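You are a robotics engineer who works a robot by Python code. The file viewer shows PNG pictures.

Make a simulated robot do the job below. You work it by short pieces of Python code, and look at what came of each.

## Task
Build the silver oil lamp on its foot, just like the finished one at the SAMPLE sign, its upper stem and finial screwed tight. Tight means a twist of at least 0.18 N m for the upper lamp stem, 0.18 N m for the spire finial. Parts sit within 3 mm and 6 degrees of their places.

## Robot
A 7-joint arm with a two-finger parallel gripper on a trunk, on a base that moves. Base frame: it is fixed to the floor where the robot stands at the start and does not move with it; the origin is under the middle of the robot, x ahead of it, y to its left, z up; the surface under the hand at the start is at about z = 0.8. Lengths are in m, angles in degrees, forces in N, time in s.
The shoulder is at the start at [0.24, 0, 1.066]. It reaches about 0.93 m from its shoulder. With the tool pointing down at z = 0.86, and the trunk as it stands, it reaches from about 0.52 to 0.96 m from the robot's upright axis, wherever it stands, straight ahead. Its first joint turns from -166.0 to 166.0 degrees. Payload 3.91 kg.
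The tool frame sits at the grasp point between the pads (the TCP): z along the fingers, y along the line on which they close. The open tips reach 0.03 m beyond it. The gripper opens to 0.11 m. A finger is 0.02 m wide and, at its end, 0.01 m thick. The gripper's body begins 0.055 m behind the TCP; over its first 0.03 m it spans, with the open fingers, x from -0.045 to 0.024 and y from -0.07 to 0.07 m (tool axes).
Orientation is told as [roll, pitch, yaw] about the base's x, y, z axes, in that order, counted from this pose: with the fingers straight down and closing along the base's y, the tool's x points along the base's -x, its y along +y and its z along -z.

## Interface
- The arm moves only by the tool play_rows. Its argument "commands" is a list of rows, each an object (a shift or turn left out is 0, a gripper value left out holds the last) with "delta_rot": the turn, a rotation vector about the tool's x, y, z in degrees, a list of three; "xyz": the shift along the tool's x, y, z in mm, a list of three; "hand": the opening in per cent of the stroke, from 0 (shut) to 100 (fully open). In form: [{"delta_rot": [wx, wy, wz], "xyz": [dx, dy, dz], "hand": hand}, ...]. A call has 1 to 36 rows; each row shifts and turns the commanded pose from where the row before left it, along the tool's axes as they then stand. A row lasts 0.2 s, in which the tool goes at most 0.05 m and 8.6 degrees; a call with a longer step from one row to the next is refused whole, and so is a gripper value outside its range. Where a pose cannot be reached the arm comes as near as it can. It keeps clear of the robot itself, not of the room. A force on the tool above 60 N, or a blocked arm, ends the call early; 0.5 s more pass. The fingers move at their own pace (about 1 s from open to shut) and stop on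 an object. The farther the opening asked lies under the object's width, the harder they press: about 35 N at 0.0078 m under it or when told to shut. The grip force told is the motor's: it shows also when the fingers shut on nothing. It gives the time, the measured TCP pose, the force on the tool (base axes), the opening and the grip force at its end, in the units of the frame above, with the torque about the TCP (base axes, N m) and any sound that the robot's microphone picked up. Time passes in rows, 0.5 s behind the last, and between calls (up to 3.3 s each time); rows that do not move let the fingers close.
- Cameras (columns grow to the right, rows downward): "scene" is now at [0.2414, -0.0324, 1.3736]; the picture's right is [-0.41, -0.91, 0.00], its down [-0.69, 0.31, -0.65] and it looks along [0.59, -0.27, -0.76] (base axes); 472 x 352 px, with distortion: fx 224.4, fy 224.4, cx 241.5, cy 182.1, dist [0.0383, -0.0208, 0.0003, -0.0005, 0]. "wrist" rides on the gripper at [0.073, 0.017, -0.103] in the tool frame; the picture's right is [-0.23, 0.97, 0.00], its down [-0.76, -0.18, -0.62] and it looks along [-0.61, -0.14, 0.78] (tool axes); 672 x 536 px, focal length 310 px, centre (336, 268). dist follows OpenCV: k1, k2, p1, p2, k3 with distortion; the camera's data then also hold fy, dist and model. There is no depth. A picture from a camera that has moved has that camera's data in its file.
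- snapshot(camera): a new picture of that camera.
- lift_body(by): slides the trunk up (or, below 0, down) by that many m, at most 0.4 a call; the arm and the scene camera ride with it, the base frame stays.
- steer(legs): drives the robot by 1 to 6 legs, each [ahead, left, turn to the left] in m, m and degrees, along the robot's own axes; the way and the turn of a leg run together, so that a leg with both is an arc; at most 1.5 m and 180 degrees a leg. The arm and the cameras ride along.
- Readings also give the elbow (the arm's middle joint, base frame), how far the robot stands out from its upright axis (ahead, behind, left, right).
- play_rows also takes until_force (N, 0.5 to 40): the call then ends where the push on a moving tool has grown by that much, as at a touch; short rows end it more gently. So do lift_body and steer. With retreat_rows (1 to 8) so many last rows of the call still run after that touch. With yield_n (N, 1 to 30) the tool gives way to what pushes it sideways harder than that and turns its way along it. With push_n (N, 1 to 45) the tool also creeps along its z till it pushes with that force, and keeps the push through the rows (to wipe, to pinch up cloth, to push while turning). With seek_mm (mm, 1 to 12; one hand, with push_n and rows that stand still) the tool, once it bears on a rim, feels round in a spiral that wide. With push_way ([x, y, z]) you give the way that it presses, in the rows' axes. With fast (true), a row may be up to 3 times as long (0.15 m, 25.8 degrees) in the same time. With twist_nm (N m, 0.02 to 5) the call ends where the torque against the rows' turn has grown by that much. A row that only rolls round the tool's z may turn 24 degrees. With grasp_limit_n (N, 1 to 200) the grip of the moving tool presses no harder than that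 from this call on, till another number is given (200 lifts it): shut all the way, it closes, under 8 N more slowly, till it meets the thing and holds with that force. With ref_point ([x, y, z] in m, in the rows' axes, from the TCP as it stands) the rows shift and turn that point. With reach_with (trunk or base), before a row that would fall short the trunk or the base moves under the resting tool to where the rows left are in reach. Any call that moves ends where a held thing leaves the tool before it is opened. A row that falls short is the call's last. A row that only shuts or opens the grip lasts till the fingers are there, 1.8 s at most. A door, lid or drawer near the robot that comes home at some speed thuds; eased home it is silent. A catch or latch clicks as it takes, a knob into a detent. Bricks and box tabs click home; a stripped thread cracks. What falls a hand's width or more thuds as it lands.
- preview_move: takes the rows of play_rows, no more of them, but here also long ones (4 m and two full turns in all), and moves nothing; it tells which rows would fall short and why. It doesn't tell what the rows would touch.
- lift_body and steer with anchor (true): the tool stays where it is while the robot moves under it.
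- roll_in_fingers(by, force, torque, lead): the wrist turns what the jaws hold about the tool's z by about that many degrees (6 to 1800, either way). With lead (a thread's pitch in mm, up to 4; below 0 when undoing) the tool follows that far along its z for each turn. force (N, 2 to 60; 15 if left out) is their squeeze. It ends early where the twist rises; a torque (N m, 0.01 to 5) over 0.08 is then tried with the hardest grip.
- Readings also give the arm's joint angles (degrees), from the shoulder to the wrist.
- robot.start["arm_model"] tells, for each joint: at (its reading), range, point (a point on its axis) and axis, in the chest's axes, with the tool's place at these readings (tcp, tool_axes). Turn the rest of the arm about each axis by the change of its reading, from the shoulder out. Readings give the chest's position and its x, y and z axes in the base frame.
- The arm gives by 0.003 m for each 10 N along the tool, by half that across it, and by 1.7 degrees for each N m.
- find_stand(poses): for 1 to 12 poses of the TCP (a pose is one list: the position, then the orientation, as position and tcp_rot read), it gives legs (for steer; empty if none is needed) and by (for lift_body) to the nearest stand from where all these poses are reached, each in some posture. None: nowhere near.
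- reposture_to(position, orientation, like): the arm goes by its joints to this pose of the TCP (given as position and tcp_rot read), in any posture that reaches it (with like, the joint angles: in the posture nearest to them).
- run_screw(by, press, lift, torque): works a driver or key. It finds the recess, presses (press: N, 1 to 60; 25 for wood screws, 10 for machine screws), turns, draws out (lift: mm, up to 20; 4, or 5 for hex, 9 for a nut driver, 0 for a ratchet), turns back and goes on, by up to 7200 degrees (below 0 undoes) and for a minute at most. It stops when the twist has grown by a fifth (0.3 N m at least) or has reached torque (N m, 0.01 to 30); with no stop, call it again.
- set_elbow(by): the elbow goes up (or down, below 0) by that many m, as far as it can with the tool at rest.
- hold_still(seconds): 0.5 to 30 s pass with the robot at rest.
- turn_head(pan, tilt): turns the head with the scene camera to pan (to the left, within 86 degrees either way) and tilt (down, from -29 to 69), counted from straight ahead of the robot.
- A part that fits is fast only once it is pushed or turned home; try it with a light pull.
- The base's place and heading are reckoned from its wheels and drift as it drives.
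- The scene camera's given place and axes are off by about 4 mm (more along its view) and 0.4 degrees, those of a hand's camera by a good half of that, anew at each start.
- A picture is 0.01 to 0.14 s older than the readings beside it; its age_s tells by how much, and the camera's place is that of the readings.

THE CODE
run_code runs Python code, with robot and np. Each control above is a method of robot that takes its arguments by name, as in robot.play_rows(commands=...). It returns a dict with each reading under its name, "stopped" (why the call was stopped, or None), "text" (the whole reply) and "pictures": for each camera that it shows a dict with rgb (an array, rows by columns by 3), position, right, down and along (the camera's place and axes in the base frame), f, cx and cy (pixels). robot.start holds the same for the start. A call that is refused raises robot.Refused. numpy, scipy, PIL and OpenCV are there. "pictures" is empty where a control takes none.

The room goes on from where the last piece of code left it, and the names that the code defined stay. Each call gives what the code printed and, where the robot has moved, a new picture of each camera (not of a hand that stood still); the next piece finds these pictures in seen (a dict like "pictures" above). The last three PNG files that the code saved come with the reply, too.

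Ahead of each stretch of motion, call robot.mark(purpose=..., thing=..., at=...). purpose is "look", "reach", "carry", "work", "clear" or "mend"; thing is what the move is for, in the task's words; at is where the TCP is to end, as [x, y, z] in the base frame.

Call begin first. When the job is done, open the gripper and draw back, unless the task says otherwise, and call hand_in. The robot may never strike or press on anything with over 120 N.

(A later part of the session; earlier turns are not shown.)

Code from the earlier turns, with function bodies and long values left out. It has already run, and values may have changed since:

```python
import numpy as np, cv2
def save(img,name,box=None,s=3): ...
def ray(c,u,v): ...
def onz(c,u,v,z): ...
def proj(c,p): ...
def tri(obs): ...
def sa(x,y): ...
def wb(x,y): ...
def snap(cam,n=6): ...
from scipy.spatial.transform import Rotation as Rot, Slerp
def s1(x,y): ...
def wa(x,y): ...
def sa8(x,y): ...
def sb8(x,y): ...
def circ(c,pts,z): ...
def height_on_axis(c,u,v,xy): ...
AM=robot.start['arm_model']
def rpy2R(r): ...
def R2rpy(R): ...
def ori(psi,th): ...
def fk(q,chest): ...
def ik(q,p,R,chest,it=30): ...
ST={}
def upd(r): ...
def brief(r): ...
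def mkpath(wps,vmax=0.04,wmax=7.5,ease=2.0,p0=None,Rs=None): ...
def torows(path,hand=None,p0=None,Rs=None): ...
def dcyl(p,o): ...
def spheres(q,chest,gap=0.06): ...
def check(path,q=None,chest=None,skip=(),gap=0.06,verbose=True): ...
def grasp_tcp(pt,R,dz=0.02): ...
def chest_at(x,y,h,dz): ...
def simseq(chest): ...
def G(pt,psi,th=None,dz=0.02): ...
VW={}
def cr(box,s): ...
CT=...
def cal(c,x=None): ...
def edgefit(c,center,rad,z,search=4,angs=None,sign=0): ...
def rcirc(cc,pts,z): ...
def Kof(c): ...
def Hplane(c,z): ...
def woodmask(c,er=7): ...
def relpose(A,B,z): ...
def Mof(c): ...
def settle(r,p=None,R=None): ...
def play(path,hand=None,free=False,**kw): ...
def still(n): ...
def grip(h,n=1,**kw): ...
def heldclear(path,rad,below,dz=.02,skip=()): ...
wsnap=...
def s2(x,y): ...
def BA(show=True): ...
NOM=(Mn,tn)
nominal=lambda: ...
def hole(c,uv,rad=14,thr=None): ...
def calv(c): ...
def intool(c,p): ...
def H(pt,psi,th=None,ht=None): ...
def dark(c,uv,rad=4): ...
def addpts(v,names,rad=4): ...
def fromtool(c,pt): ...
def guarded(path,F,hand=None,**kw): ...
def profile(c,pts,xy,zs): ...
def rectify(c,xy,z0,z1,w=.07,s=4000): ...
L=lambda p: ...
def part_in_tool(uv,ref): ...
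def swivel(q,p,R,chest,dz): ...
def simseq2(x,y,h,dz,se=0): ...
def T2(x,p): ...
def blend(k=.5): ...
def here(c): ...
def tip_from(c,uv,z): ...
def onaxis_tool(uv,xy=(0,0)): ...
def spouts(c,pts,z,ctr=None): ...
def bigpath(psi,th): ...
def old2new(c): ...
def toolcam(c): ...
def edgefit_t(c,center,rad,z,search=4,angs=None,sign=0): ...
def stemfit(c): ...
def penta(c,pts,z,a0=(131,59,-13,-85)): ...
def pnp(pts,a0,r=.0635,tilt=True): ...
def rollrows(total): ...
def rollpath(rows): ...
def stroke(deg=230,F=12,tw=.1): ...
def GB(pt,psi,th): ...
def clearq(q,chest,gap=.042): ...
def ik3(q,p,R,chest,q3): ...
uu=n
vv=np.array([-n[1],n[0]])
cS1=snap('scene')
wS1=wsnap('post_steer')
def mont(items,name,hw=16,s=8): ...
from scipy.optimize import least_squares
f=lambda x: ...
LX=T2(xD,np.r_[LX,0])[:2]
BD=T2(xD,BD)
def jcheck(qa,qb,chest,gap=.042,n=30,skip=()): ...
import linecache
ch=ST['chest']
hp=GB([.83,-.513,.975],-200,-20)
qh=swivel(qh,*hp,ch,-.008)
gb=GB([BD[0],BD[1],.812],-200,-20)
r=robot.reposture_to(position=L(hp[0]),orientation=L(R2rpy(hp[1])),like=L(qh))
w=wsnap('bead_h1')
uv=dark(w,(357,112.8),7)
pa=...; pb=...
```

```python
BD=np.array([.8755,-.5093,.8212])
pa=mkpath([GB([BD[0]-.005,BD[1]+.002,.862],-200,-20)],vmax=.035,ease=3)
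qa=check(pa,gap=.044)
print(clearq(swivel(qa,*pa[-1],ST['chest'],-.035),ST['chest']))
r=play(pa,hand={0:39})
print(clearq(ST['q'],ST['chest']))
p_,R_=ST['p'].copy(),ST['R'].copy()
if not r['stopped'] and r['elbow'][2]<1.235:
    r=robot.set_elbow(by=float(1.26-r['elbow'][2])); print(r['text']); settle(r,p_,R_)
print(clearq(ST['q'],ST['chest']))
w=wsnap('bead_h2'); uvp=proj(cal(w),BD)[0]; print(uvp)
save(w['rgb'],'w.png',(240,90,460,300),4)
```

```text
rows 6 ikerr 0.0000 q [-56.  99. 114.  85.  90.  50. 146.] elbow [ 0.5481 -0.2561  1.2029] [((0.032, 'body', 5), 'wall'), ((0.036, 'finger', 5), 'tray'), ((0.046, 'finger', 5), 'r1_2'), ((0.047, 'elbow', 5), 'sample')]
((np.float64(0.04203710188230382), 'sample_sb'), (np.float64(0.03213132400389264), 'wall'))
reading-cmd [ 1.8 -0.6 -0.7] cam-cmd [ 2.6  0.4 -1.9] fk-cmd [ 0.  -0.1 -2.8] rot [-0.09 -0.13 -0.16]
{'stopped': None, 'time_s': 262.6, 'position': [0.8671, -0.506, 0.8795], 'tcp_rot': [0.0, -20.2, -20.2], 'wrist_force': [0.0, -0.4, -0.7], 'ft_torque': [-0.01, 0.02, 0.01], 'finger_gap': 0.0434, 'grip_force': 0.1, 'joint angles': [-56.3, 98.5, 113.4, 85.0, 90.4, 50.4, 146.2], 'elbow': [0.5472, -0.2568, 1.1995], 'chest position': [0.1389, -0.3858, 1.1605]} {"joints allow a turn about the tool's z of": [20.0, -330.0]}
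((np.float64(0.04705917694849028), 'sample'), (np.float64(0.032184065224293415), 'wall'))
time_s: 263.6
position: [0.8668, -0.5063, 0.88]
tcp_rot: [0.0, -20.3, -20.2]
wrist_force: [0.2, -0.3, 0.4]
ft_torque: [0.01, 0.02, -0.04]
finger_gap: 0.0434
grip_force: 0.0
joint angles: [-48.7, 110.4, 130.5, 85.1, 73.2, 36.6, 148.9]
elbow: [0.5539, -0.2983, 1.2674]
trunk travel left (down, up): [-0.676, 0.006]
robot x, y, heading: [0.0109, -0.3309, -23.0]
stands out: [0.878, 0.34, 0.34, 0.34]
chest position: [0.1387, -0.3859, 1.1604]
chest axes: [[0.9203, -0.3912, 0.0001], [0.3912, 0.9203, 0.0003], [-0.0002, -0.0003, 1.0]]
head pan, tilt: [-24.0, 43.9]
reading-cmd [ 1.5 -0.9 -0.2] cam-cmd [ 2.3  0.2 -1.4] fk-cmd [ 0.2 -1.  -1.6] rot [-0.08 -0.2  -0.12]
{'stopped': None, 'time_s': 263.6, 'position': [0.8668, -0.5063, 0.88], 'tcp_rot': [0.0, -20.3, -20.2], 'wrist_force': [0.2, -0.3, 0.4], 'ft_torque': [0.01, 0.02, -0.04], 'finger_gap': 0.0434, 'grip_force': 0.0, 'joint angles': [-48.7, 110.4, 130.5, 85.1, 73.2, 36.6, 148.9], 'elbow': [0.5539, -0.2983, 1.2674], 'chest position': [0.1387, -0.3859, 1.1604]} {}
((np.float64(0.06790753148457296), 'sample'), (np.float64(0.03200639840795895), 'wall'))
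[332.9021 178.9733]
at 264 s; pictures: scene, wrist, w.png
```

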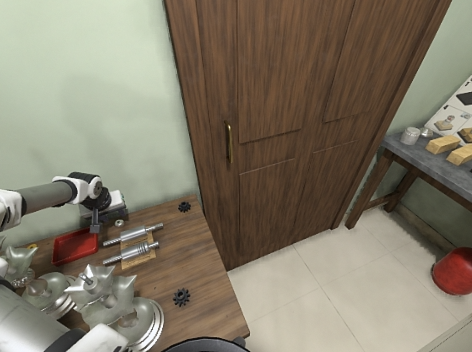

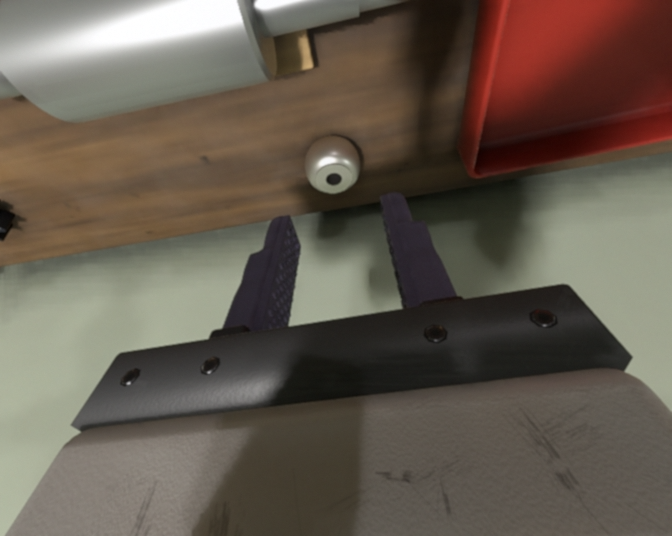

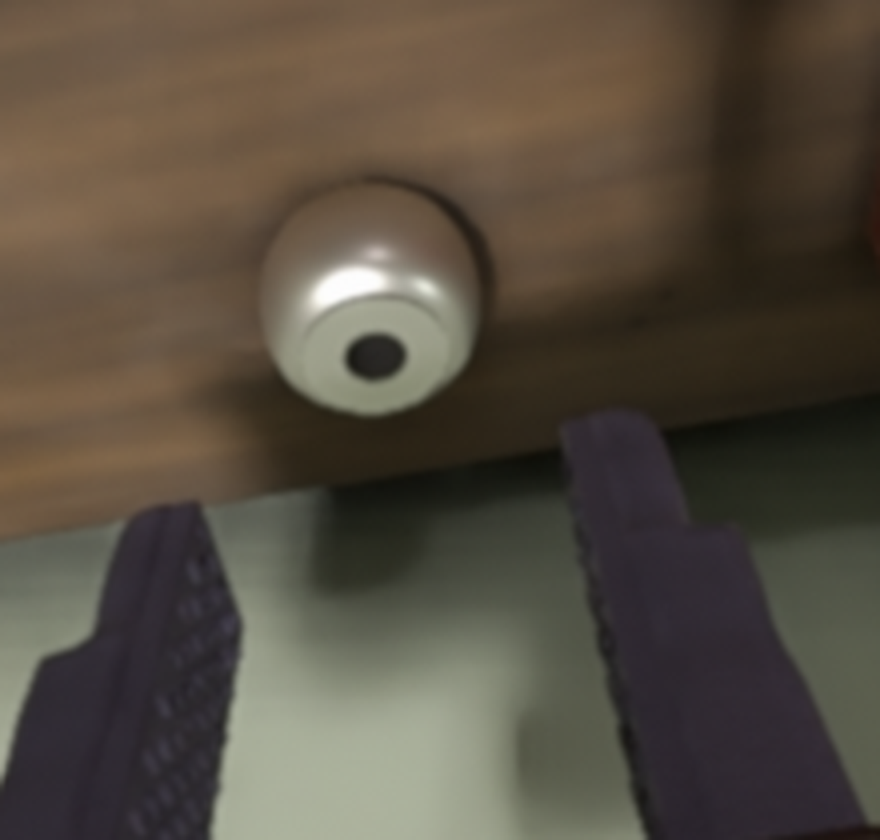

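```python
uv,d=hole(w,(333.5,178.8),13); print(uv,d,tip_from(w,uv,BD[2]))
print(tri([(cal(w),*uv),(cal(VW['bead_h1']),356.34,112.40),(cal(wS1),118.77,227.98)]))
import re
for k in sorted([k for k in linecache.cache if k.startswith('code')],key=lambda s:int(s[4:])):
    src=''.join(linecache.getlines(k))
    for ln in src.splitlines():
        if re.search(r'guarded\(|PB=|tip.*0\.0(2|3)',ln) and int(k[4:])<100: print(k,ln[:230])
```

```text
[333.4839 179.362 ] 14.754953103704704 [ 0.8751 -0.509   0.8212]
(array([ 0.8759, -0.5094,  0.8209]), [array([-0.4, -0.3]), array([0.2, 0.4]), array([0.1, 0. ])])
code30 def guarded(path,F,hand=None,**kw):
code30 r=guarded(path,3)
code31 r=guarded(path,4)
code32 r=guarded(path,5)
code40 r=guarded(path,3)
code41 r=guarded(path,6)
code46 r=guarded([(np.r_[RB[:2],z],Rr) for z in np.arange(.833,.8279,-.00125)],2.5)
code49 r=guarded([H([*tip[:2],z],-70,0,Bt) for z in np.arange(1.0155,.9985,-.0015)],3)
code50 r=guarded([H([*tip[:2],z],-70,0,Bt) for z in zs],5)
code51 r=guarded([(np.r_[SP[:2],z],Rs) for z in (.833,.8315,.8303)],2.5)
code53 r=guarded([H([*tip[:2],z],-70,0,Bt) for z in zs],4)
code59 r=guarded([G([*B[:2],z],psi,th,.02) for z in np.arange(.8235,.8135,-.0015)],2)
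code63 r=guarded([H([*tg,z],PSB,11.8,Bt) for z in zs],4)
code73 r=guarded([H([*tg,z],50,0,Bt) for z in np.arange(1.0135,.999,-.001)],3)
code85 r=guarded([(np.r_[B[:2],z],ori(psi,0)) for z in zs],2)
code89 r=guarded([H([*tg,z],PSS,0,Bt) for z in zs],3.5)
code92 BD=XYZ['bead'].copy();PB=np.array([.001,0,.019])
at 264 s; pictures: none, as the robot has not moved
```

```python
blend(.5)
B=tip_from(w,uv,BD[2]); print(B)
PB=np.array([0.0,0,.019])
pb=mkpath([GB([B[0],B[1],.84],-200,-20),GB([B[0],B[1],.8215],-200,-20)],vmax=.014)
check(pb,gap=.044)
r=play(pb)
if not r['stopped']:
    r=guarded([GB([B[0],B[1],z],-200,-20) for z in np.arange(.820,.8139,-.0015)],2)
print('tcp z',ST['pe'][2],clearq(ST['q'],ST['chest']))
w3=wsnap('bead_g0'); save(w3['rgb'],'w.png',(240,130,460,330),4)
uv3=dark(w3,proj(cal(w3),BD)[0],9); uv3,d=hole(w3,uv3,17); print(uv3,d,ST['R'].T@(tip_from(w3,uv3,BD[2])-[0,0,.0105]-ST['p'])*1e3)
```

```text
[ 0.8759 -0.5091  0.8212]
rows 5 ikerr 0.0000 q [-47. 106. 133.  82.  75.  35. 148.] elbow [ 0.5639 -0.3076  1.2382] [((0.021, 'finger', 4), 'tray'), ((0.027, 'body', 2), 'wall'), ((0.037, 'body', 4), 'r1_3'), ((0.037, 'finger', 4), 'r1_2')]
reading-cmd [-1.2  0.5  1.8] cam-cmd [-1.5  0.3 -0.6] fk-cmd [-1.8  1.   0.1] rot [-0.24 -0.22 -0.23]
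{'stopped': None, 'time_s': 264.9, 'position': [0.8686, -0.5064, 0.8412], 'tcp_rot': [0.0, -20.2, -20.2], 'wrist_force': [0.3, -0.4, 0.1], 'ft_torque': [0.02, 0.01, -0.02], 'finger_gap': 0.0434, 'grip_force': 0.1, 'joint angles': [-51.3, 101.2, 124.3, 82.5, 84.9, 40.9, 145.9], 'elbow': [0.5597, -0.2801, 1.2105], 'chest position': [0.1389, -0.3857, 1.1603]} {"joints allow a turn about the tool's z of": [20.0, -320.0]}
reading-cmd [-2.  -0.5  0.7] cam-cmd [-1.1 -0.6  0.2] fk-cmd [-1.7 -0.9  0. ] rot [-0.16 -0.08 -0.09]
{'stopped': None, 'time_s': 266.4, 'position': [0.8678, -0.5074, 0.8326], 'tcp_rot': [0.0, -20.2, -20.2], 'wrist_force': [0.0, 0.5, 0.1], 'ft_torque': [-0.01, 0.0, -0.03], 'finger_gap': 0.0434, 'grip_force': 0.0, 'joint angles': [-50.8, 100.5, 124.8, 82.0, 85.5, 40.4, 145.5], 'elbow': [0.5599, -0.2838, 1.2057], 'chest position': [0.1389, -0.3857, 1.1603]} {"joints allow a turn about the tool's z of": [20.0, -320.0]}
tcp z 0.8323330197757638 ((np.float64(0.04640191503468531), 'sample'), (np.float64(0.02178276124758659), 'tray'))
[341.5663 244.563 ] 26.34628702166973 [ 1.2093  1.1635 22.0716]
at 266 s; pictures: scene, wrist, w.png
```

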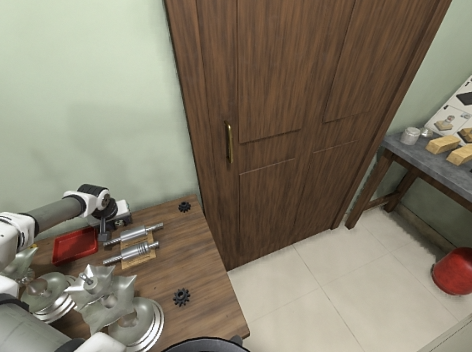

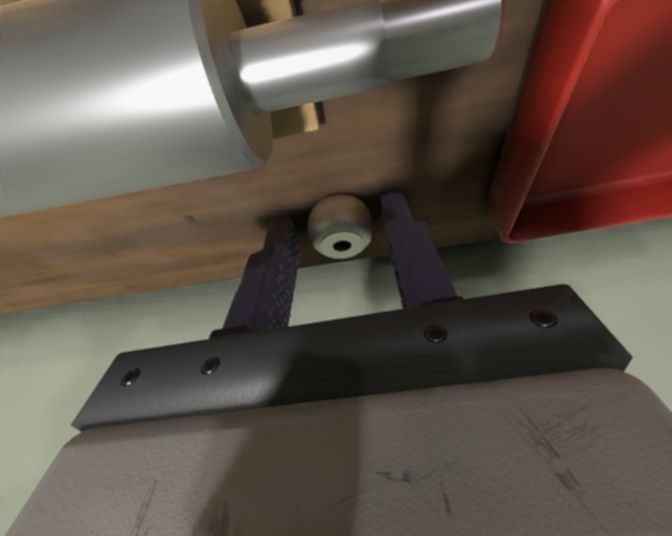

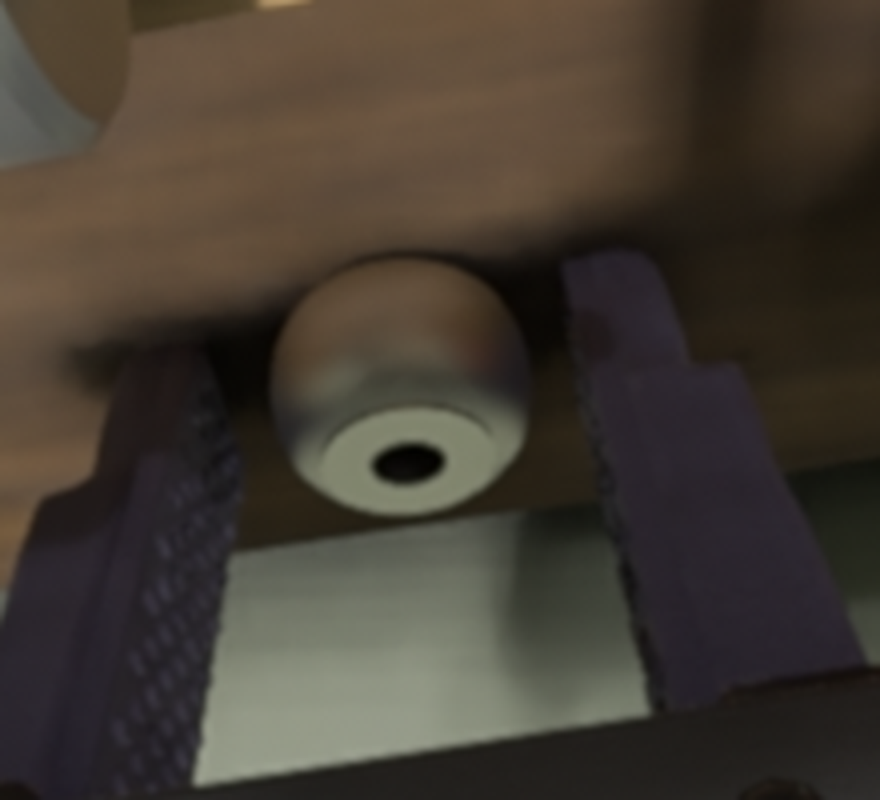

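```python
print(dark(w3,(341.6,245.3),11))
r=grip(0,n=3,grasp_limit_n=16)
w4=wsnap('bead_g1');UP_T=ST['Re'].T@[0,0,1.];zg=ST['pe'][2];u4=dark(w4,(340,245.3),11);print(u4)
robot.mark(purpose="carry",thing="bead of the lamp",at=[float(LX[0]),float(LX[1]),1.102])
path=mkpath([(ST['p']+[0,0,.02],ST['R'])],vmax=.012)
r=play(path+[path[-1]]*2)
w5=wsnap('bead_g2');u5=dark(w5,u4,11);print(u5)
save(np.hstack([w4['rgb'][170:290,280:400],w5['rgb'][170:290,280:400]]),'w.png',None,5)
```

```text
(np.float64(341.73139171382206), np.float64(245.36117156688164))
reading-cmd [-0.9 -0.7  0.7] cam-cmd [-2.1 -1.1  1.4] fk-cmd [-2.5 -1.9  0.3] rot [-0.21 -0.09 -0.18]
{'stopped': None, 'time_s': 268.2, 'position': [0.8689, -0.5076, 0.8326], 'tcp_rot': [0.0, -20.2, -20.2], 'wrist_force': [-0.5, 0.2, 0.4], 'ft_torque': [0.04, -0.01, -0.01], 'finger_gap': 0.0297, 'grip_force': 13.4, 'joint angles': [-50.8, 100.5, 124.7, 82.1, 85.4, 40.5, 145.6], 'elbow': [0.5599, -0.2838, 1.2057], 'chest position': [0.1389, -0.3857, 1.1603]} {'mean force': [-0.05, 0.13, -0.02], "joints allow a turn about the tool's z of": [20.0, -320.0]}
(np.float64(339.2765021760265), np.float64(246.17174949922025))
reading-cmd [-0.8 -0.   0.7] cam-cmd [ 0.2 -0.3  0.4] fk-cmd [-1.5  0.6  0.3] rot [-0.13 -0.09 -0.26]
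{'stopped': None, 'time_s': 269.5, 'position': [0.869, -0.5069, 0.8526], 'tcp_rot': [0.0, -20.2, -20.2], 'wrist_force': [-0.5, 0.0, -0.2], 'ft_torque': [0.02, 0.02, -0.03], 'finger_gap': 0.0297, 'grip_force': 13.7, 'joint angles': [-51.7, 102.3, 123.4, 83.1, 84.0, 41.9, 146.3], 'elbow': [0.5578, -0.279, 1.2193], 'chest position': [0.139, -0.3857, 1.1603]} {'mean force': [-0.18, -0.18, -0.36], "joints allow a turn about the tool's z of": [20.0, -330.0]}
(np.float64(339.31325055281513), np.float64(246.16548732777687))
at 270 s; pictures: scene, wrist, w.png
```

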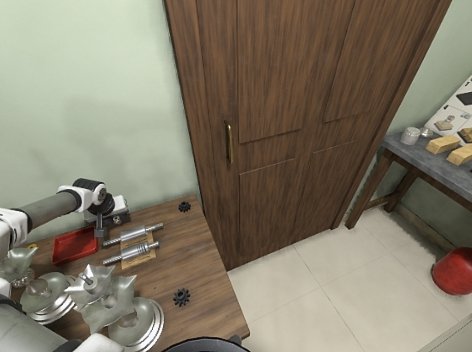

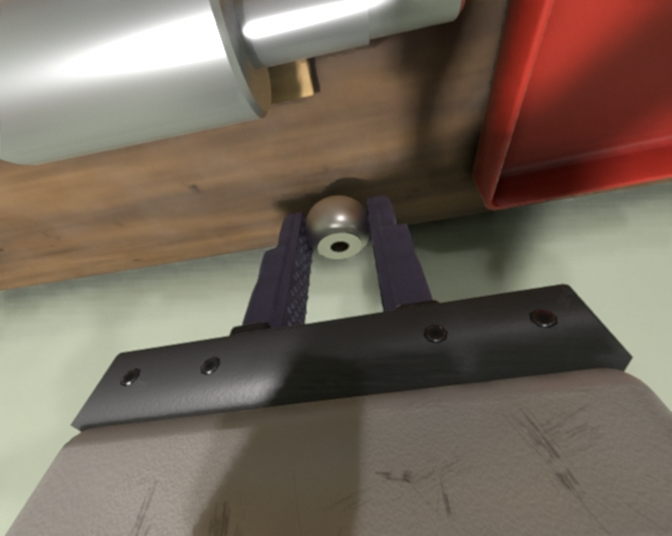

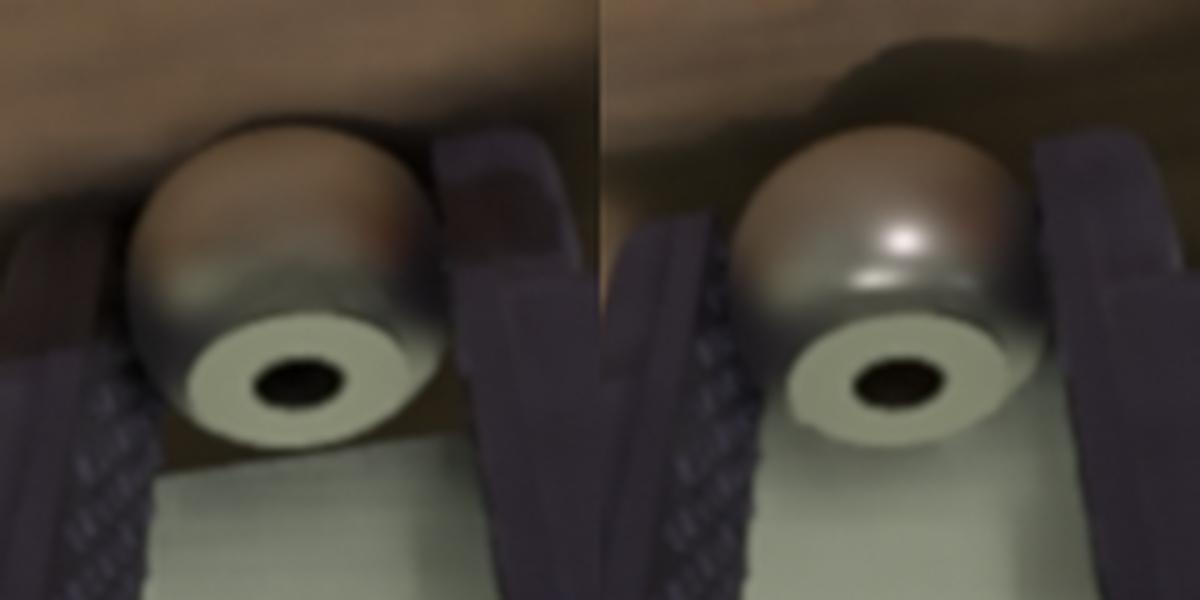

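```python
ref=ST['R'].T@np.array([0,0,.8212-zg])
top=part_in_tool((339.3,246.17),ref);Bt=top-UP_T*.0212;print(top*1e3,Bt*1e3,UP_T)
THB=-np.degrees(np.arctan2(-UP_T[0],-UP_T[2]));print(THB)
ch=ST['chest']
for psi in (-160,-130,-100,-70,-40,-10,20):
    print('psi',psi)
    path=mkpath([H([BD[0]-.012,BD[1]+.003,.89],-200,-20,Bt),H([.76,-.51,1.09],-200+(psi+200)*.35,THB,Bt),H([.63,-.45,1.155],-200+(psi+200)*.8,THB,Bt),H([*LX,1.13],psi,THB,Bt)],vmax=.03,wmax=7,ease=4)
    q=check(path,gap=.03)
    p2=[H([*LX,z],psi,THB,Bt) for z in np.arange(1.13,1.069,-.01)]
    q=check(p2,q=q,gap=.04,skip=('rod','sb','collar'))
    try: print(robot.preview_move(commands=torows(path[::2]+p2))['text'])
    except Exception as e: print(e)
```

```text
[-3.8976 -0.2185 13.9094] [ 3.4087 -0.1576 33.8106] [-0.3446 -0.0029 -0.9387]
-20.159732897497946
psi -160
rows 23 ikerr 0.0001 q [-116.  124.   54.  142.   63.   78.  100.] elbow [ 0.2445 -0.1354  1.3769] [((0.028, 'body', 0), 'wall'), ((0.03, 'finger', 0), 'tray'), ((0.031, 'finger', 22), 'rod'), ((0.041, 'finger', 0), 'r1_3')]
rows 7 ikerr 0.0062 q [-114.  124.   64.  147.   72.   72.   94.] elbow [ 0.2601 -0.1335  1.3727] [((0.08, 'finger', 6), 'bb'), ((0.153, 'finger', 6), 'vaseon'), ((0.204, 'finger', 6), 'sample_sb'), ((0.205, 'finger', 6), 'sample_bb')]
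would fall short: row 19 (row 19: joint 4 at its end (1 is at the shoulder); short by 0.011 m and 0.0 degrees; the last pose is in reach with the trunk moved by -0.05 m; with reach_with the robot looks for a place from which the rows are in reach)
psi -130
rows 23 ikerr 0.0001 q [-104.  124.   58.  138.   64.   91.   65.] elbow [ 0.3051 -0.1442  1.3762] [((0.028, 'body', 0), 'wall'), ((0.03, 'finger', 0), 'tray'), ((0.031, 'finger', 22), 'rod'), ((0.041, 'finger', 0), 'r1_3')]
rows 7 ikerr 0.0001 q [-102.  124.   68.  144.   71.   84.   60.] elbow [ 0.3194 -0.1448  1.3716] [((0.077, 'finger', 6), 'bb'), ((0.15, 'finger', 6), 'vaseon'), ((0.201, 'finger', 6), 'sample_bb'), ((0.201, 'finger', 6), 'sample_sb')]
every row is in reach
psi -100
rows 24 ikerr 0.0001 q [-96. 124.  65. 132.  60. 100.  35.] elbow [ 0.3488 -0.1577  1.3739] [((0.028, 'body', 0), 'wall'), ((0.03, 'finger', 0), 'tray'), ((0.031, 'finger', 23), 'rod'), ((0.041, 'finger', 0), 'r1_3')]
rows 7 ikerr 0.0001 q [-94. 124.  74. 138.  66.  92.  31.] elbow [ 0.3607 -0.1594  1.369 ] [((0.077, 'finger', 6), 'bb'), ((0.15, 'finger', 6), 'vaseon'), ((0.189, 'finger', 6), 'sample_sb'), ((0.191, 'body', 6), 'sample')]
every row is in reach
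psi -70
rows 27 ikerr 0.0001 q [-91. 124.  70. 126.  55. 104.   8.] elbow [ 0.3697 -0.1659  1.3714] [((0.028, 'body', 0), 'wall'), ((0.03, 'finger', 0), 'tray'), ((0.031, 'finger', 26), 'rod'), ((0.041, 'finger', 0), 'r1_3')]
rows 7 ikerr 0.0001 q [-90. 124.  79. 131.  60.  96.   6.] elbow [ 0.3798 -0.1674  1.3663] [((0.077, 'finger', 6), 'bb'), ((0.15, 'finger', 6), 'vaseon'), ((0.173, 'body', 6), 'sample'), ((0.177, 'body', 6), 'sample_sb')]
every row is in reach
psi -40
rows 30 ikerr 0.0001 q [-91. 124.  74. 121.  48. 104. -16.] elbow [ 0.3714 -0.1652  1.3694] [((0.029, 'body', 0), 'wall'), ((0.03, 'finger', 0), 'tray'), ((0.031, 'finger', 29), 'rod'), ((0.041, 'finger', 0), 'r1_3')]
rows 7 ikerr 0.0001 q [-90. 124.  83. 126.  52.  95. -17.] elbow [ 0.3804 -0.1662  1.3643] [((0.077, 'finger', 6), 'bb'), ((0.15, 'finger', 6), 'vaseon'), ((0.16, 'body', 6), 'sample'), ((0.16, 'body', 6), 'sample_sb')]
every row is in reach
psi -10
rows 34 ikerr 0.0001 q [-95. 124.  77. 118.  41. 100. -40.] elbow [ 0.3568 -0.157   1.3684] [((0.029, 'body', 0), 'wall'), ((0.03, 'finger', 0), 'tray'), ((0.031, 'finger', 33), 'rod'), ((0.041, 'finger', 0), 'r1_3')]
rows 7 ikerr 0.0001 q [-93. 124.  85. 123.  46.  92. -39.] elbow [ 0.3652 -0.1573  1.3634] [((0.077, 'finger', 6), 'bb'), ((0.15, 'finger', 6), 'vaseon'), ((0.158, 'cam', 6), 'sample'), ((0.161, 'body', 6), 'sample_sb')]
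every row is in reach
psi 20
rows 39 ikerr 0.0001 q [-101.  124.   77.  118.   36.   94.  -63.] elbow [ 0.3277 -0.1452  1.3684] [((0.029, 'body', 0), 'wall'), ((0.03, 'finger', 0), 'tray'), ((0.031, 'finger', 38), 'rod'), ((0.041, 'finger', 0), 'r1_3')]
rows 7 ikerr 0.0001 q [-99. 124.  85. 123.  40.  86. -61.] elbow [ 0.3362 -0.1446  1.3634] [((0.077, 'finger', 6), 'bb'), ((0.108, 'cam', 6), 'sample'), ((0.126, 'cam', 6), 'sample_sb'), ((0.15, 'finger', 6), 'vaseon')]
every row is in reach
at 270 s; pictures: scene, wrist
```

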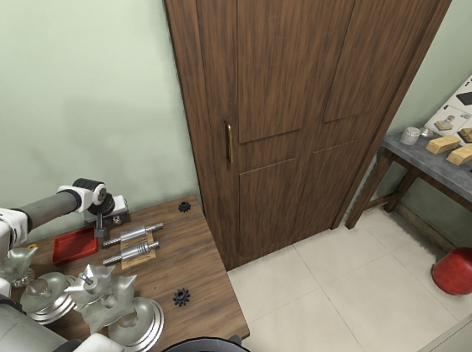

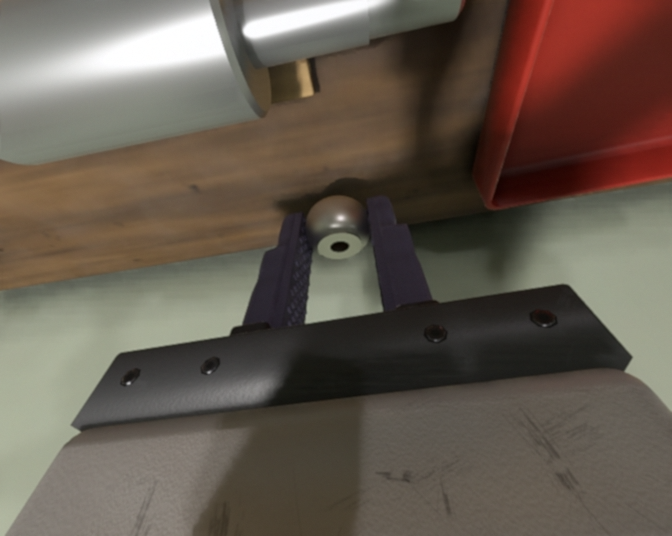

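```python
PSB=-95
path=mkpath([H([BD[0]-.012,BD[1]+.003,.89],-200,-20,Bt),H([.77,-.51,1.09],-200+(PSB+200)*.35,THB,Bt),H([.63,-.45,1.15],-200+(PSB+200)*.8,THB,Bt),H([*LX,1.128],PSB,THB,Bt)],vmax=.028,wmax=6.5,ease=4)
q=check(path,gap=.03); heldclear(path,.016,.011,.024)
t=robot.preview_move(commands=torows(path))['text'];print(t)
if t.startswith('every'):
    r=play(path)
    w6=wsnap('bead_r1',10); print(dark(w6,u5,11)); save(w6['rgb'],'w.png',(246,90,426,280),6)
    print((proj(cal(w6),[[*LX,1.104],[*LX,1.070]])+.5-[246,90])*6)
    c6=snap('scene',10); save(c6['rgb'],'s.png',(20,210,150,330),8)
```

```text
rows 26 ikerr 0.0001 q [-94. 124.  66. 132.  60. 101.  30.] elbow [ 0.354  -0.1596  1.3734] [((0.028, 'body', 0), 'wall'), ((0.029, 'finger', 25), 'rod'), ((0.03, 'finger', 0), 'tray'), ((0.041, 'finger', 0), 'r1_3')]
held [((0.022, 25), 'rod'), ((0.032, 0), 'wall'), ((0.039, 2), 'r1_3'), ((0.044, 0), 'tray')]
every row is in reach
reading-cmd [-1.7 -0.3 -0. ] cam-cmd [-1.1 -1.1  0.2] fk-cmd [-2.4 -0.3  0. ] rot [-0.05 -0.1  -0.17]
{'stopped': None, 'time_s': 275.1, 'position': [0.5344, -0.4049, 1.1609], 'tcp_rot': [-0.3, -20.2, 85.0], 'wrist_force': [0.4, -0.7, 0.0], 'ft_torque': [0.02, -0.02, -0.02], 'finger_gap': 0.0297, 'grip_force': 13.6, 'joint angles': [-87.7, 111.0, 62.5, 132.1, 64.0, 113.2, 22.8], 'elbow': [0.4022, -0.1402, 1.3035], 'chest position': [0.139, -0.3856, 1.161]} {"joints allow a turn about the tool's z of": [150.0, 0.0]}
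(np.float64(339.5621571011812), np.float64(245.88516279308755))
[[519.5045 540.334 ]
 [496.8808 305.0154]]
at 275 s; pictures: scene, wrist, w.png, s.png
```

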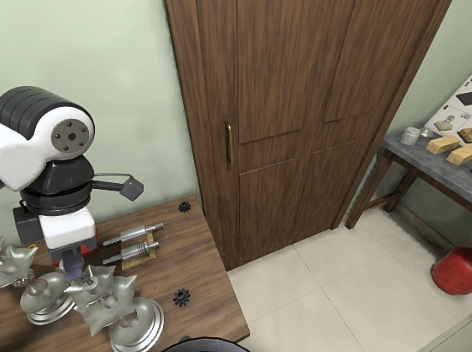

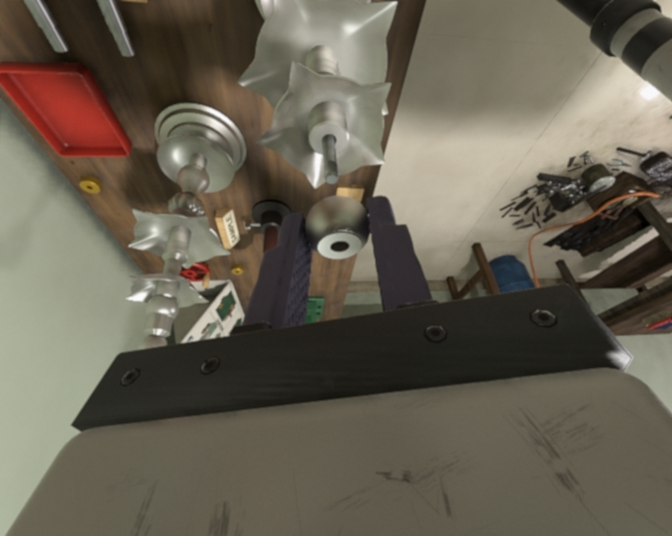

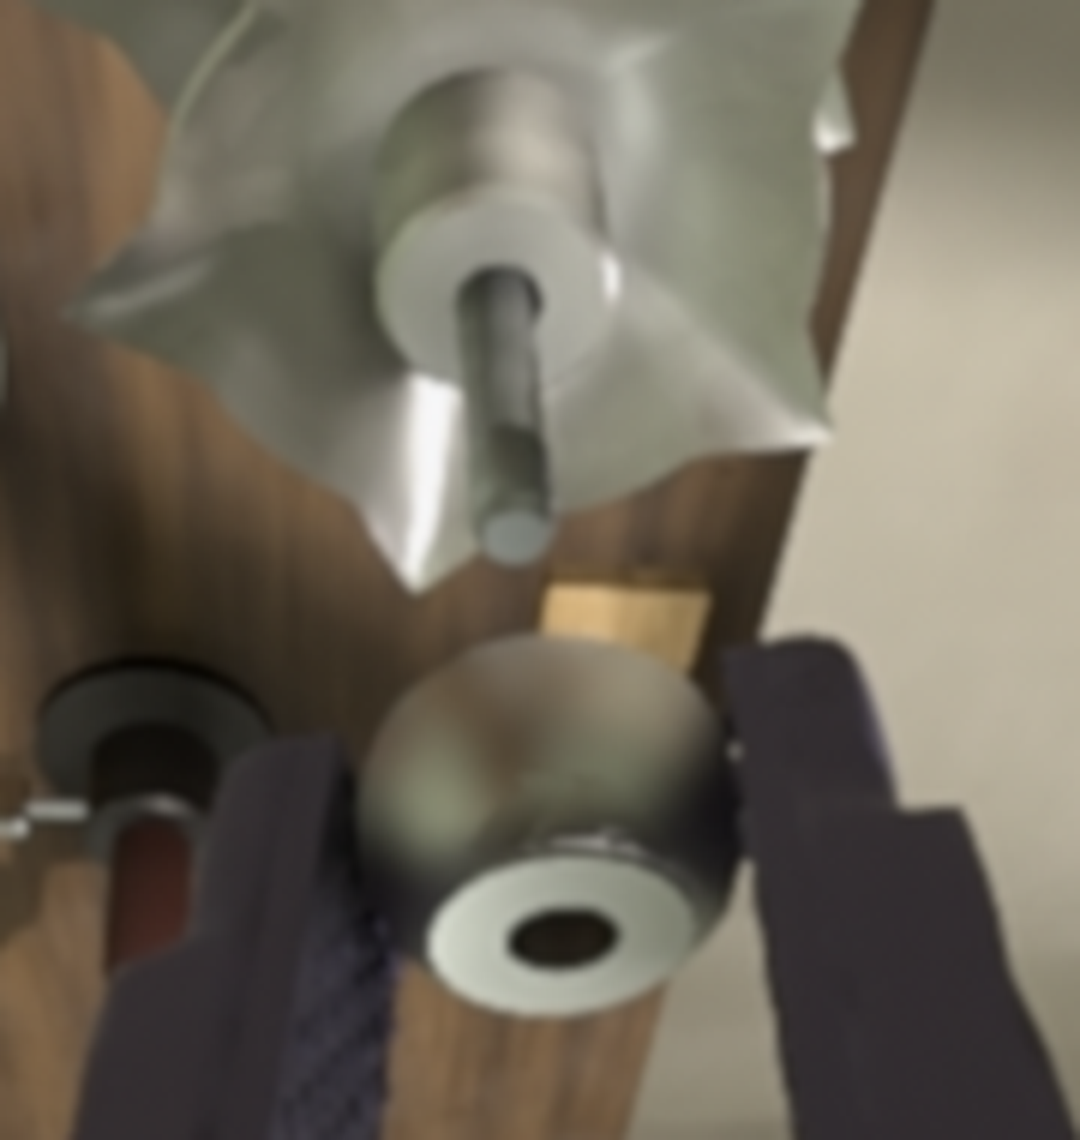

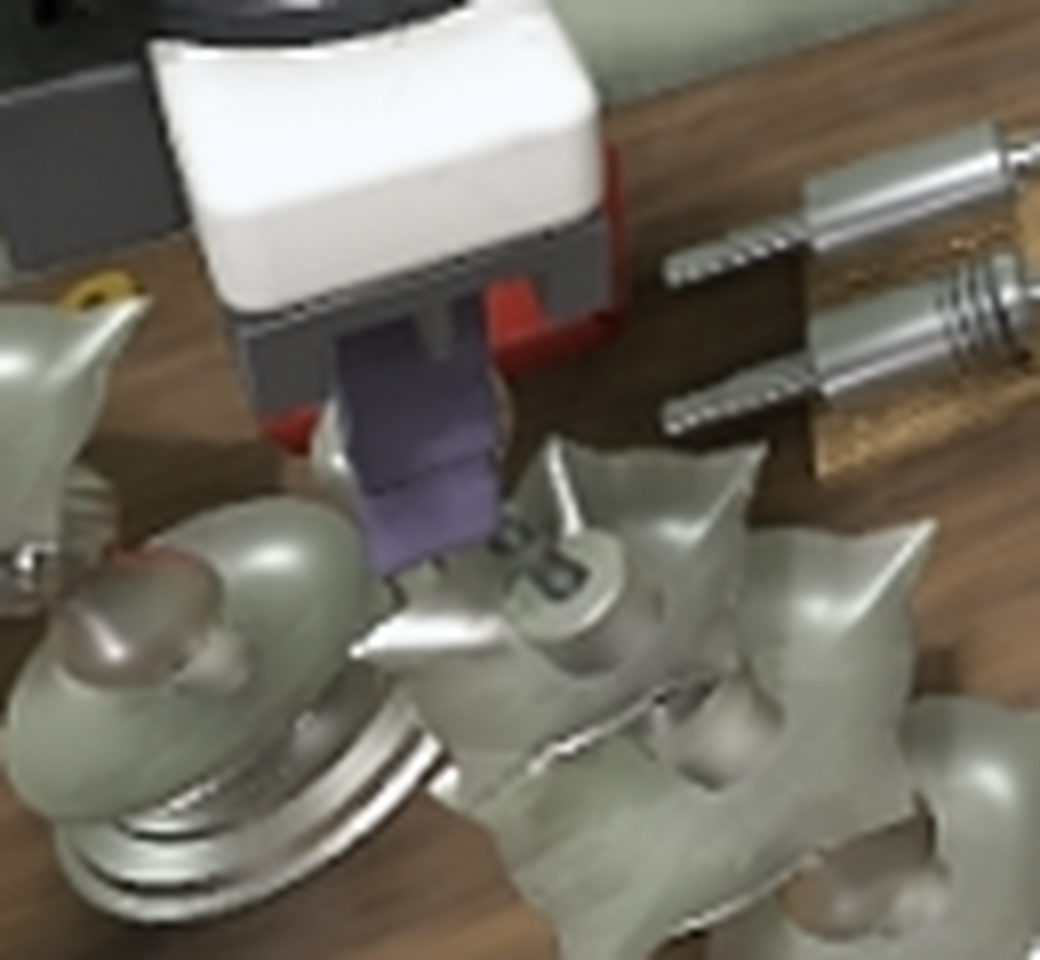

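```python
c_=cr((246,90),6)
for z in (1.103,1.104,1.105): print(z,tip_from(w6,c_(515,538),z))
for z in (1.069,1.070,1.071): print(z,tip_from(w6,c_(499,298),z))
print('bead bottom now',ST['p']+ST['Re']@Bt, 'axis',ST['Re']@UP_T)
# size check: bead top face and hole in tool frame versus earlier views
for nm,cc,zc in (('h2',VW['bead_h2'],.8212),('g0',VW['bead_g0'],.8212)):
    d=dict(cc); 
    print(nm,edgefit(d,BD,.0112,zc,search=3)[0],edgefit(d,BD,.0045,zc,search=3)[0])
d=dict(w6);d['position']=ST['p']+ST['Re']@NOM[1];tp=ST['p']+ST['Re']@top
print('held',tp,edgefit(d,tp,.0112,tp[2],search=3)[0],edgefit(d,tp,.0045,tp[2],search=3)[0])
print('hub',edgefit(d,np.r_[LX,0],.012,1.070,search=3)[0])
```

```text
1.103 [ 0.5381 -0.3954  1.103 ]
1.104 [ 0.5379 -0.3962  1.104 ]
1.105 [ 0.5377 -0.3971  1.105 ]
1.069 [ 0.5373 -0.3958  1.069 ]
1.07 [ 0.5371 -0.3965  1.07  ]
1.071 [ 0.537  -0.3972  1.071 ]
bead bottom now [ 0.5371 -0.3962  1.128 ] axis [0.0011 0.0006 1.    ]
h2 [ 0.8755 -0.509   0.0108] [ 0.8756 -0.509   0.0042]
g0 [ 0.8763 -0.5088  0.0103] [ 0.8763 -0.5085  0.0041]
held [ 0.5371 -0.3962  1.1492] [ 0.5373 -0.3961  0.0104] [ 0.5371 -0.3962  0.0042]
hub [ 0.537  -0.3967  0.012 ]
at 275 s; pictures: none, as the robot has not moved
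```

```python
tg=np.array([.5378,-.3964])
path=mkpath([H([*tg,1.110],PSB,THB,Bt)],vmax=.01)
zs=list(np.arange(1.1085,1.096,-.0015))+list(np.arange(1.094,1.075,-.004))+list(np.arange(1.0745,1.064,-.0015))
p2=[H([*tg,z],PSB,THB,Bt) for z in zs]
t=robot.preview_move(commands=torows(path+p2))['text'];print(t)
r=play(path)
r=guarded(p2,3.5)
print('bottom',ST['p']+ST['R']@Bt)
w7=wsnap('bead_r2',10); print(dark(w7,u5,11)); save(w7['rgb'],'w.png',(246,120,426,310),6)
```

```text
every row is in reach
reading-cmd [-0.6  0.2  0.7] cam-cmd [-2.1 -0.2  0.5] fk-cmd [-2.3 -0.6 -0.2] rot [ 0.03 -0.14 -0.13]
{'stopped': None, 'time_s': 276.4, 'position': [0.5363, -0.4046, 1.1436], 'tcp_rot': [-0.3, -20.2, 85.0], 'wrist_force': [-0.3, -0.2, -0.5], 'ft_torque': [-0.01, -0.02, 0.0], 'finger_gap': 0.0297, 'grip_force': 13.9, 'joint angles': [-88.4, 111.9, 65.4, 133.6, 65.4, 109.9, 23.0], 'elbow': [0.3939, -0.1362, 1.3087], 'chest position': [0.1389, -0.3857, 1.1603]} {"joints allow a turn about the tool's z of": [150.0, 0.0]}
pose from readings [ 0.5361 -0.4041  1.1272] [ 0.5359 -0.4043  1.1261]
{'stopped': "stopped in row 12: the force on the tool changed by as much as was asked; the commanded pose now lies on the row's line, as far along as the tool got", 'time_s': 279.3, 'position': [0.5361, -0.4041, 1.1272], 'tcp_rot': [-0.2, -20.2, 85.0], 'wrist_force': [0.1, 0.5, -0.8], 'ft_torque': [0.01, 0.0, 0.0], 'finger_gap': 0.0297, 'grip_force': 12.9, 'joint angles': [-88.3, 110.9, 67.6, 135.1, 67.4, 108.6, 22.4], 'elbow': [0.3982, -0.1361, 1.3015], 'chest position': [0.139, -0.3857, 1.1602]} {"joints allow a turn about the tool's z of": [150.0, -10.0], 'stopped in row 12': "the force on the tool changed by as much as was asked; the commanded pose now lies on the row's line, as far along as the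 tool got"}
bottom [ 0.5378 -0.3964  1.0937]
(np.float64(338.17588143337264), np.float64(243.62003061521077))
at 279 s; pictures: scene, wrist, w.png
```

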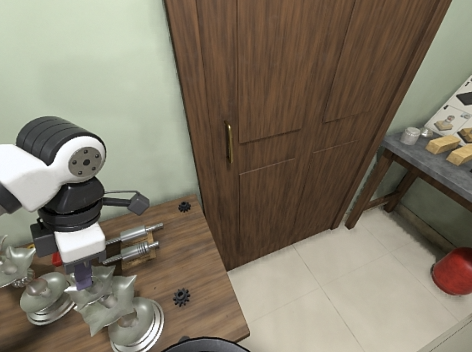

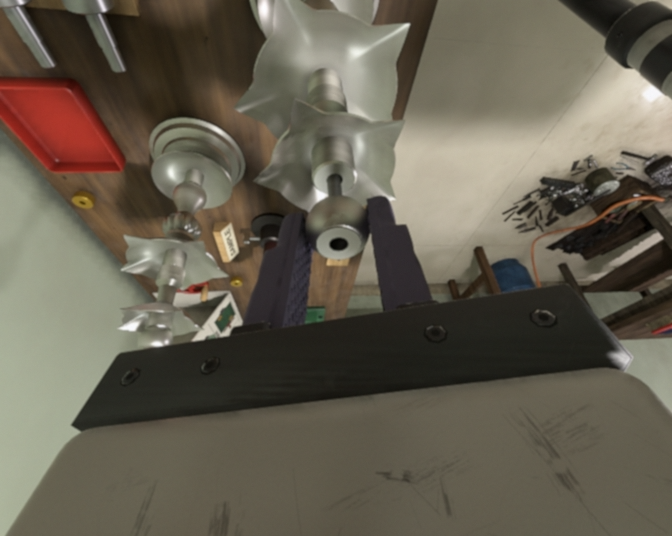

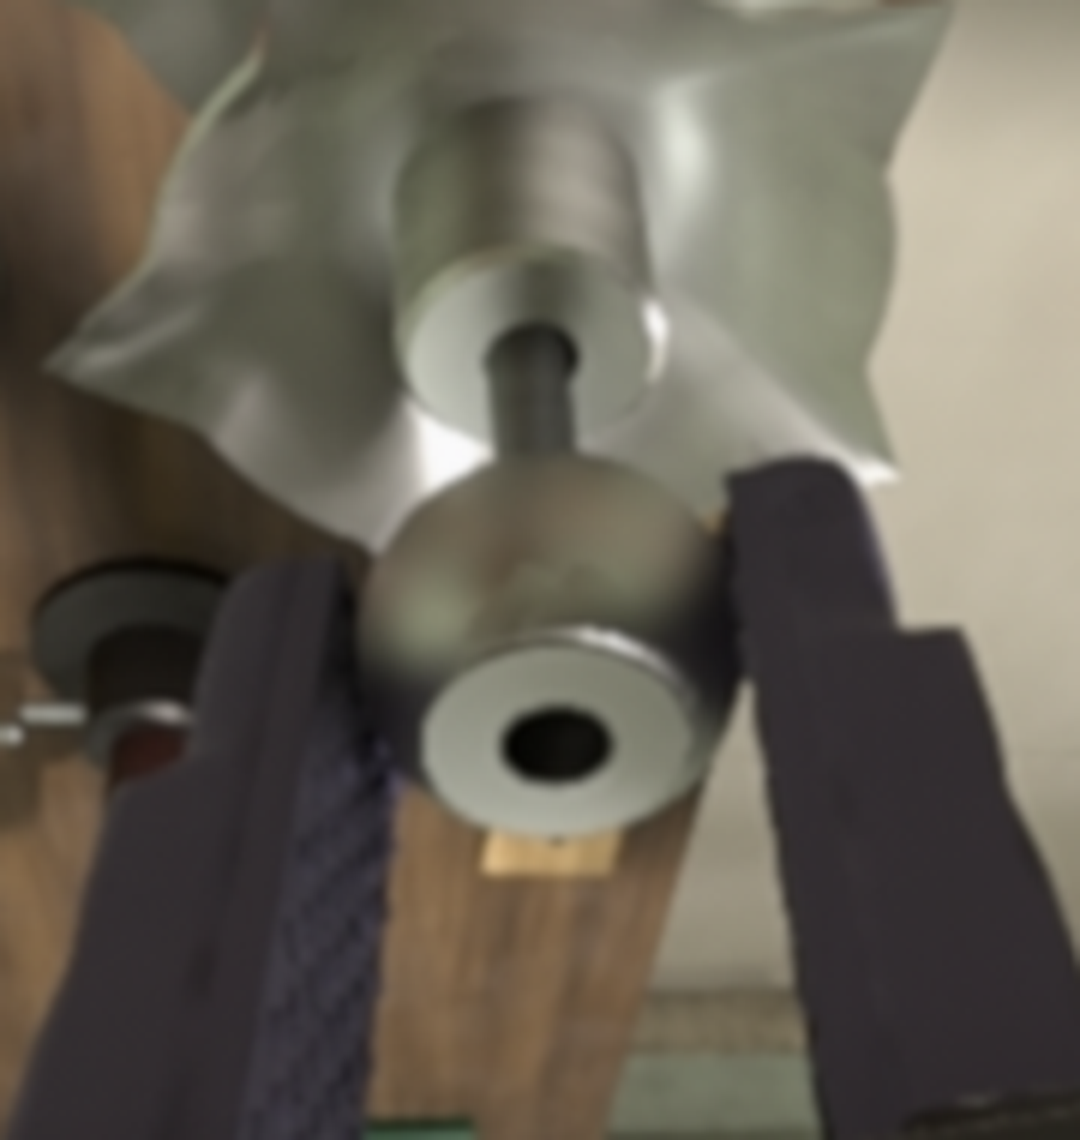

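```python
from scipy.ndimage import map_coordinates as mc
def circ3(cen,n,rad,angs):
    n=n/np.linalg.norm(n);a=np.cross(n,[0,1,0]);a/=np.linalg.norm(a);b=np.cross(n,a)
    return cen+rad*(np.cos(angs)[:,None]*a+np.sin(angs)[:,None]*b)
def edges(c,cc,cen,n,rad,search,sign,angs=np.linspace(0,2*np.pi,48,endpoint=False)):
    g=cv2.GaussianBlur(c['rgb'].astype(np.float32).mean(2),(0,0),.5);U=proj(cc,circ3(cen,n,rad,angs));U2=proj(cc,circ3(cen,n,rad,angs+.01));out=[]
    c0=proj(cc,cen)[0]
    for u,u2 in zip(U,U2):
        t=u2-u;nn=np.array([t[1],-t[0]]);nn/=np.linalg.norm(nn);nn*=np.sign(nn@(u-c0))
        s=np.arange(-search,search+.01,.05);uv=u+s[:,None]*nn;gr=sign*np.gradient(mc(g,[uv[:,1],uv[:,0]],order=3,prefilter=False));j=gr.argmax()
        if 0<j<len(s)-1: out.append(uv[j])
    return np.array(out)
def fitface(c,cen,n,rads,signs,fixr=True):
    cc=cal(CT);x=np.r_[cen,0,0]
    nf=lambda x:Rot.from_rotvec([x[3],x[4],0]).apply(n)
    for it in range(4):
        E=[edges(c,cc,x[:3],nf(x),r_,3.5 if it==0 else 2,s_) for r_,s_ in zip(rads,signs)]
        def f(x):
            o=[]
            for e,r_ in zip(E,rads):
                for uv in e:
                    p,d=ray(cc,*uv);q=p+d*((x[:3]-p)@nf(x))/(d@nf(x));o.append((np.linalg.norm(q-x[:3])-r_)*1e3)
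            return np.array(o)
        s=least_squares(f,x,loss='soft_l1',f_scale=.1,x_scale=[1e-3]*3+[.05]*2);x=s.x
    print('centre',np.round(x[:3]*1e3,2),'tilt',np.round(np.degrees(x[3:]),1),'rms',np.round(np.std(s.fun),3),'mid',np.round((x[:3]-nf(x)*.0106)*1e3,2))
    return x[:3],nf(x)
for c in (w4,w5,w6): fitface(c,top,UP_T,(.0104,.0042),(-1,1))
n0=Rot.from_rotvec([0,np.radians(-9),0]).apply(UP_T);print(UP_T,n0)
t7,n7=fitface(w7,top-UP_T*.0106+n0*.0106,n0,(.0104,.0042),(-1,1))
print('axis in base',ST['Re']@n7,'bottom',ST['p']+ST['Re']@(t7-n7*.0212),'mid',ST['p']+ST['Re']@(t7-n7*.0106))
d=dict(w7);d['position']=ST['p']+ST['Re']@NOM[1]
for z in (1.068,1.069,1.070): print('hub',z,edgefit(d,np.r_[LX,0],.012,z,search=3)[0])
print(robot.snapshot(camera='scene')['text'])
```

```text
centre [-4.02 -0.26 13.82] tilt [ 0.2 -0.1] rms 0.213 mid [-0.37 -0.27 23.77]
centre [-4.33 -0.33 14.41] tilt [-0.   0.3] rms 0.138 mid [-0.62 -0.3  24.34]
centre [-4.57 -0.44 14.91] tilt [ 0.2 -0.1] rms 0.162 mid [-0.94 -0.44 24.86]
[-0.3446 -0.0029 -0.9387] [-0.1935 -0.0029 -0.9811]
centre [-2.36 -0.4  13.52] tilt [-2.2  1. ] rms 0.237 mid [-0.14  0.03 23.87]
axis in base [ 0.0268 -0.1419  0.9895] bottom [ 0.5374 -0.395   1.0938] mid [ 0.5376 -0.3965  1.1043]
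hub 1.068 [ 0.5378 -0.3955  0.0118]
hub 1.069 [ 0.5376 -0.3964  0.0117]
hub 1.07 [ 0.5374 -0.3972  0.0116]
taken
at 279 s; pictures: none, as the robot has not moved
```

```python
mid7=t7-n7*.0106
n7b=n7.copy();n7b[1]=UP_T[1]*.5+n7[1]*.25;n7b/=np.linalg.norm(n7b)
TH2=-np.degrees(np.arctan2(-n7b[0],-n7b[2]));Bt2=mid7-n7b*.0106;print(TH2,Bt2*1e3)
tg2=np.array([.5375,-.3954])
robot.mark(purpose="carry",thing="bead of the lamp",at=L(H([*tg2,1.070],PSB,TH2,Bt2)[0]))
z0=(ST['p']+ST['R']@Bt2)[2]
pa=mkpath([H([*tg2,z0],PSB,TH2,Bt2)],vmax=.002,wmax=2.5,ease=1)
zs=list(np.arange(z0-.002,1.0745,-.0025))+list(np.arange(1.073,1.064,-.0015))
p2=[H([*tg2,z],PSB,TH2,Bt2) for z in zs]
t=robot.preview_move(commands=torows(pa+p2))['text'];print(t,len(pa))
r=play(pa)
r=guarded(p2,4)
print('bottom',ST['p']+ST['R']@Bt2)
w8=wsnap('bead_r3',10); save(w8['rgb'],'w.png',(246,120,426,310),6)
```

```text
-12.12698216752731 [ 2.0903  0.154  34.2342]
every row is in reach 5
reading-cmd [-1.5  0.5  0.2] cam-cmd [-2.   0.1  0.4] fk-cmd [-1.2  0.5 -0.5] rot [ 0.13 -0.12 -0.14]
{'stopped': None, 'time_s': 280.6, 'position': [0.5357, -0.4, 1.1279], 'tcp_rot': [-0.1, -12.2, 84.9], 'wrist_force': [-0.1, -0.4, 0.5], 'ft_torque': [0.04, -0.05, 0.01], 'finger_gap': 0.0297, 'grip_force': 13.4, 'joint angles': [-93.7, 109.9, 65.7, 134.3, 64.6, 103.1, 27.2], 'elbow': [0.3728, -0.1176, 1.2955], 'chest position': [0.1401, -0.3849, 1.1592]} {"joints allow a turn about the tool's z of": [150.0, -10.0]}
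pose from readings [ 0.5362 -0.4002  1.1042] [ 0.5363 -0.4002  1.1042]
{'stopped': "stopped in row 12: the force on the tool changed by as much as was asked; the commanded pose now lies on the row's line, as far along as the tool got", 'time_s': 283.6, 'position': [0.5362, -0.4002, 1.1042], 'tcp_rot': [0.0, -12.2, 84.8], 'wrist_force': [0.5, 0.5, -0.4], 'ft_torque': [-0.01, 0.01, 0.0], 'finger_gap': 0.0297, 'grip_force': 13.2, 'joint angles': [-93.4, 108.6, 69.0, 136.2, 67.7, 101.3, 26.2], 'elbow': [0.3763, -0.1176, 1.285], 'chest position': [0.1401, -0.3848, 1.1593]} {"joints allow a turn about the tool's z of": [150.0, -20.0], 'stopped in row 12': "the force on the tool changed by as much as was asked; the commanded pose now lies on the row's line, as far along as the tool got"}
bottom [ 0.5375 -0.3954  1.0703]
at 284 s; pictures: scene, wrist, w.png
```

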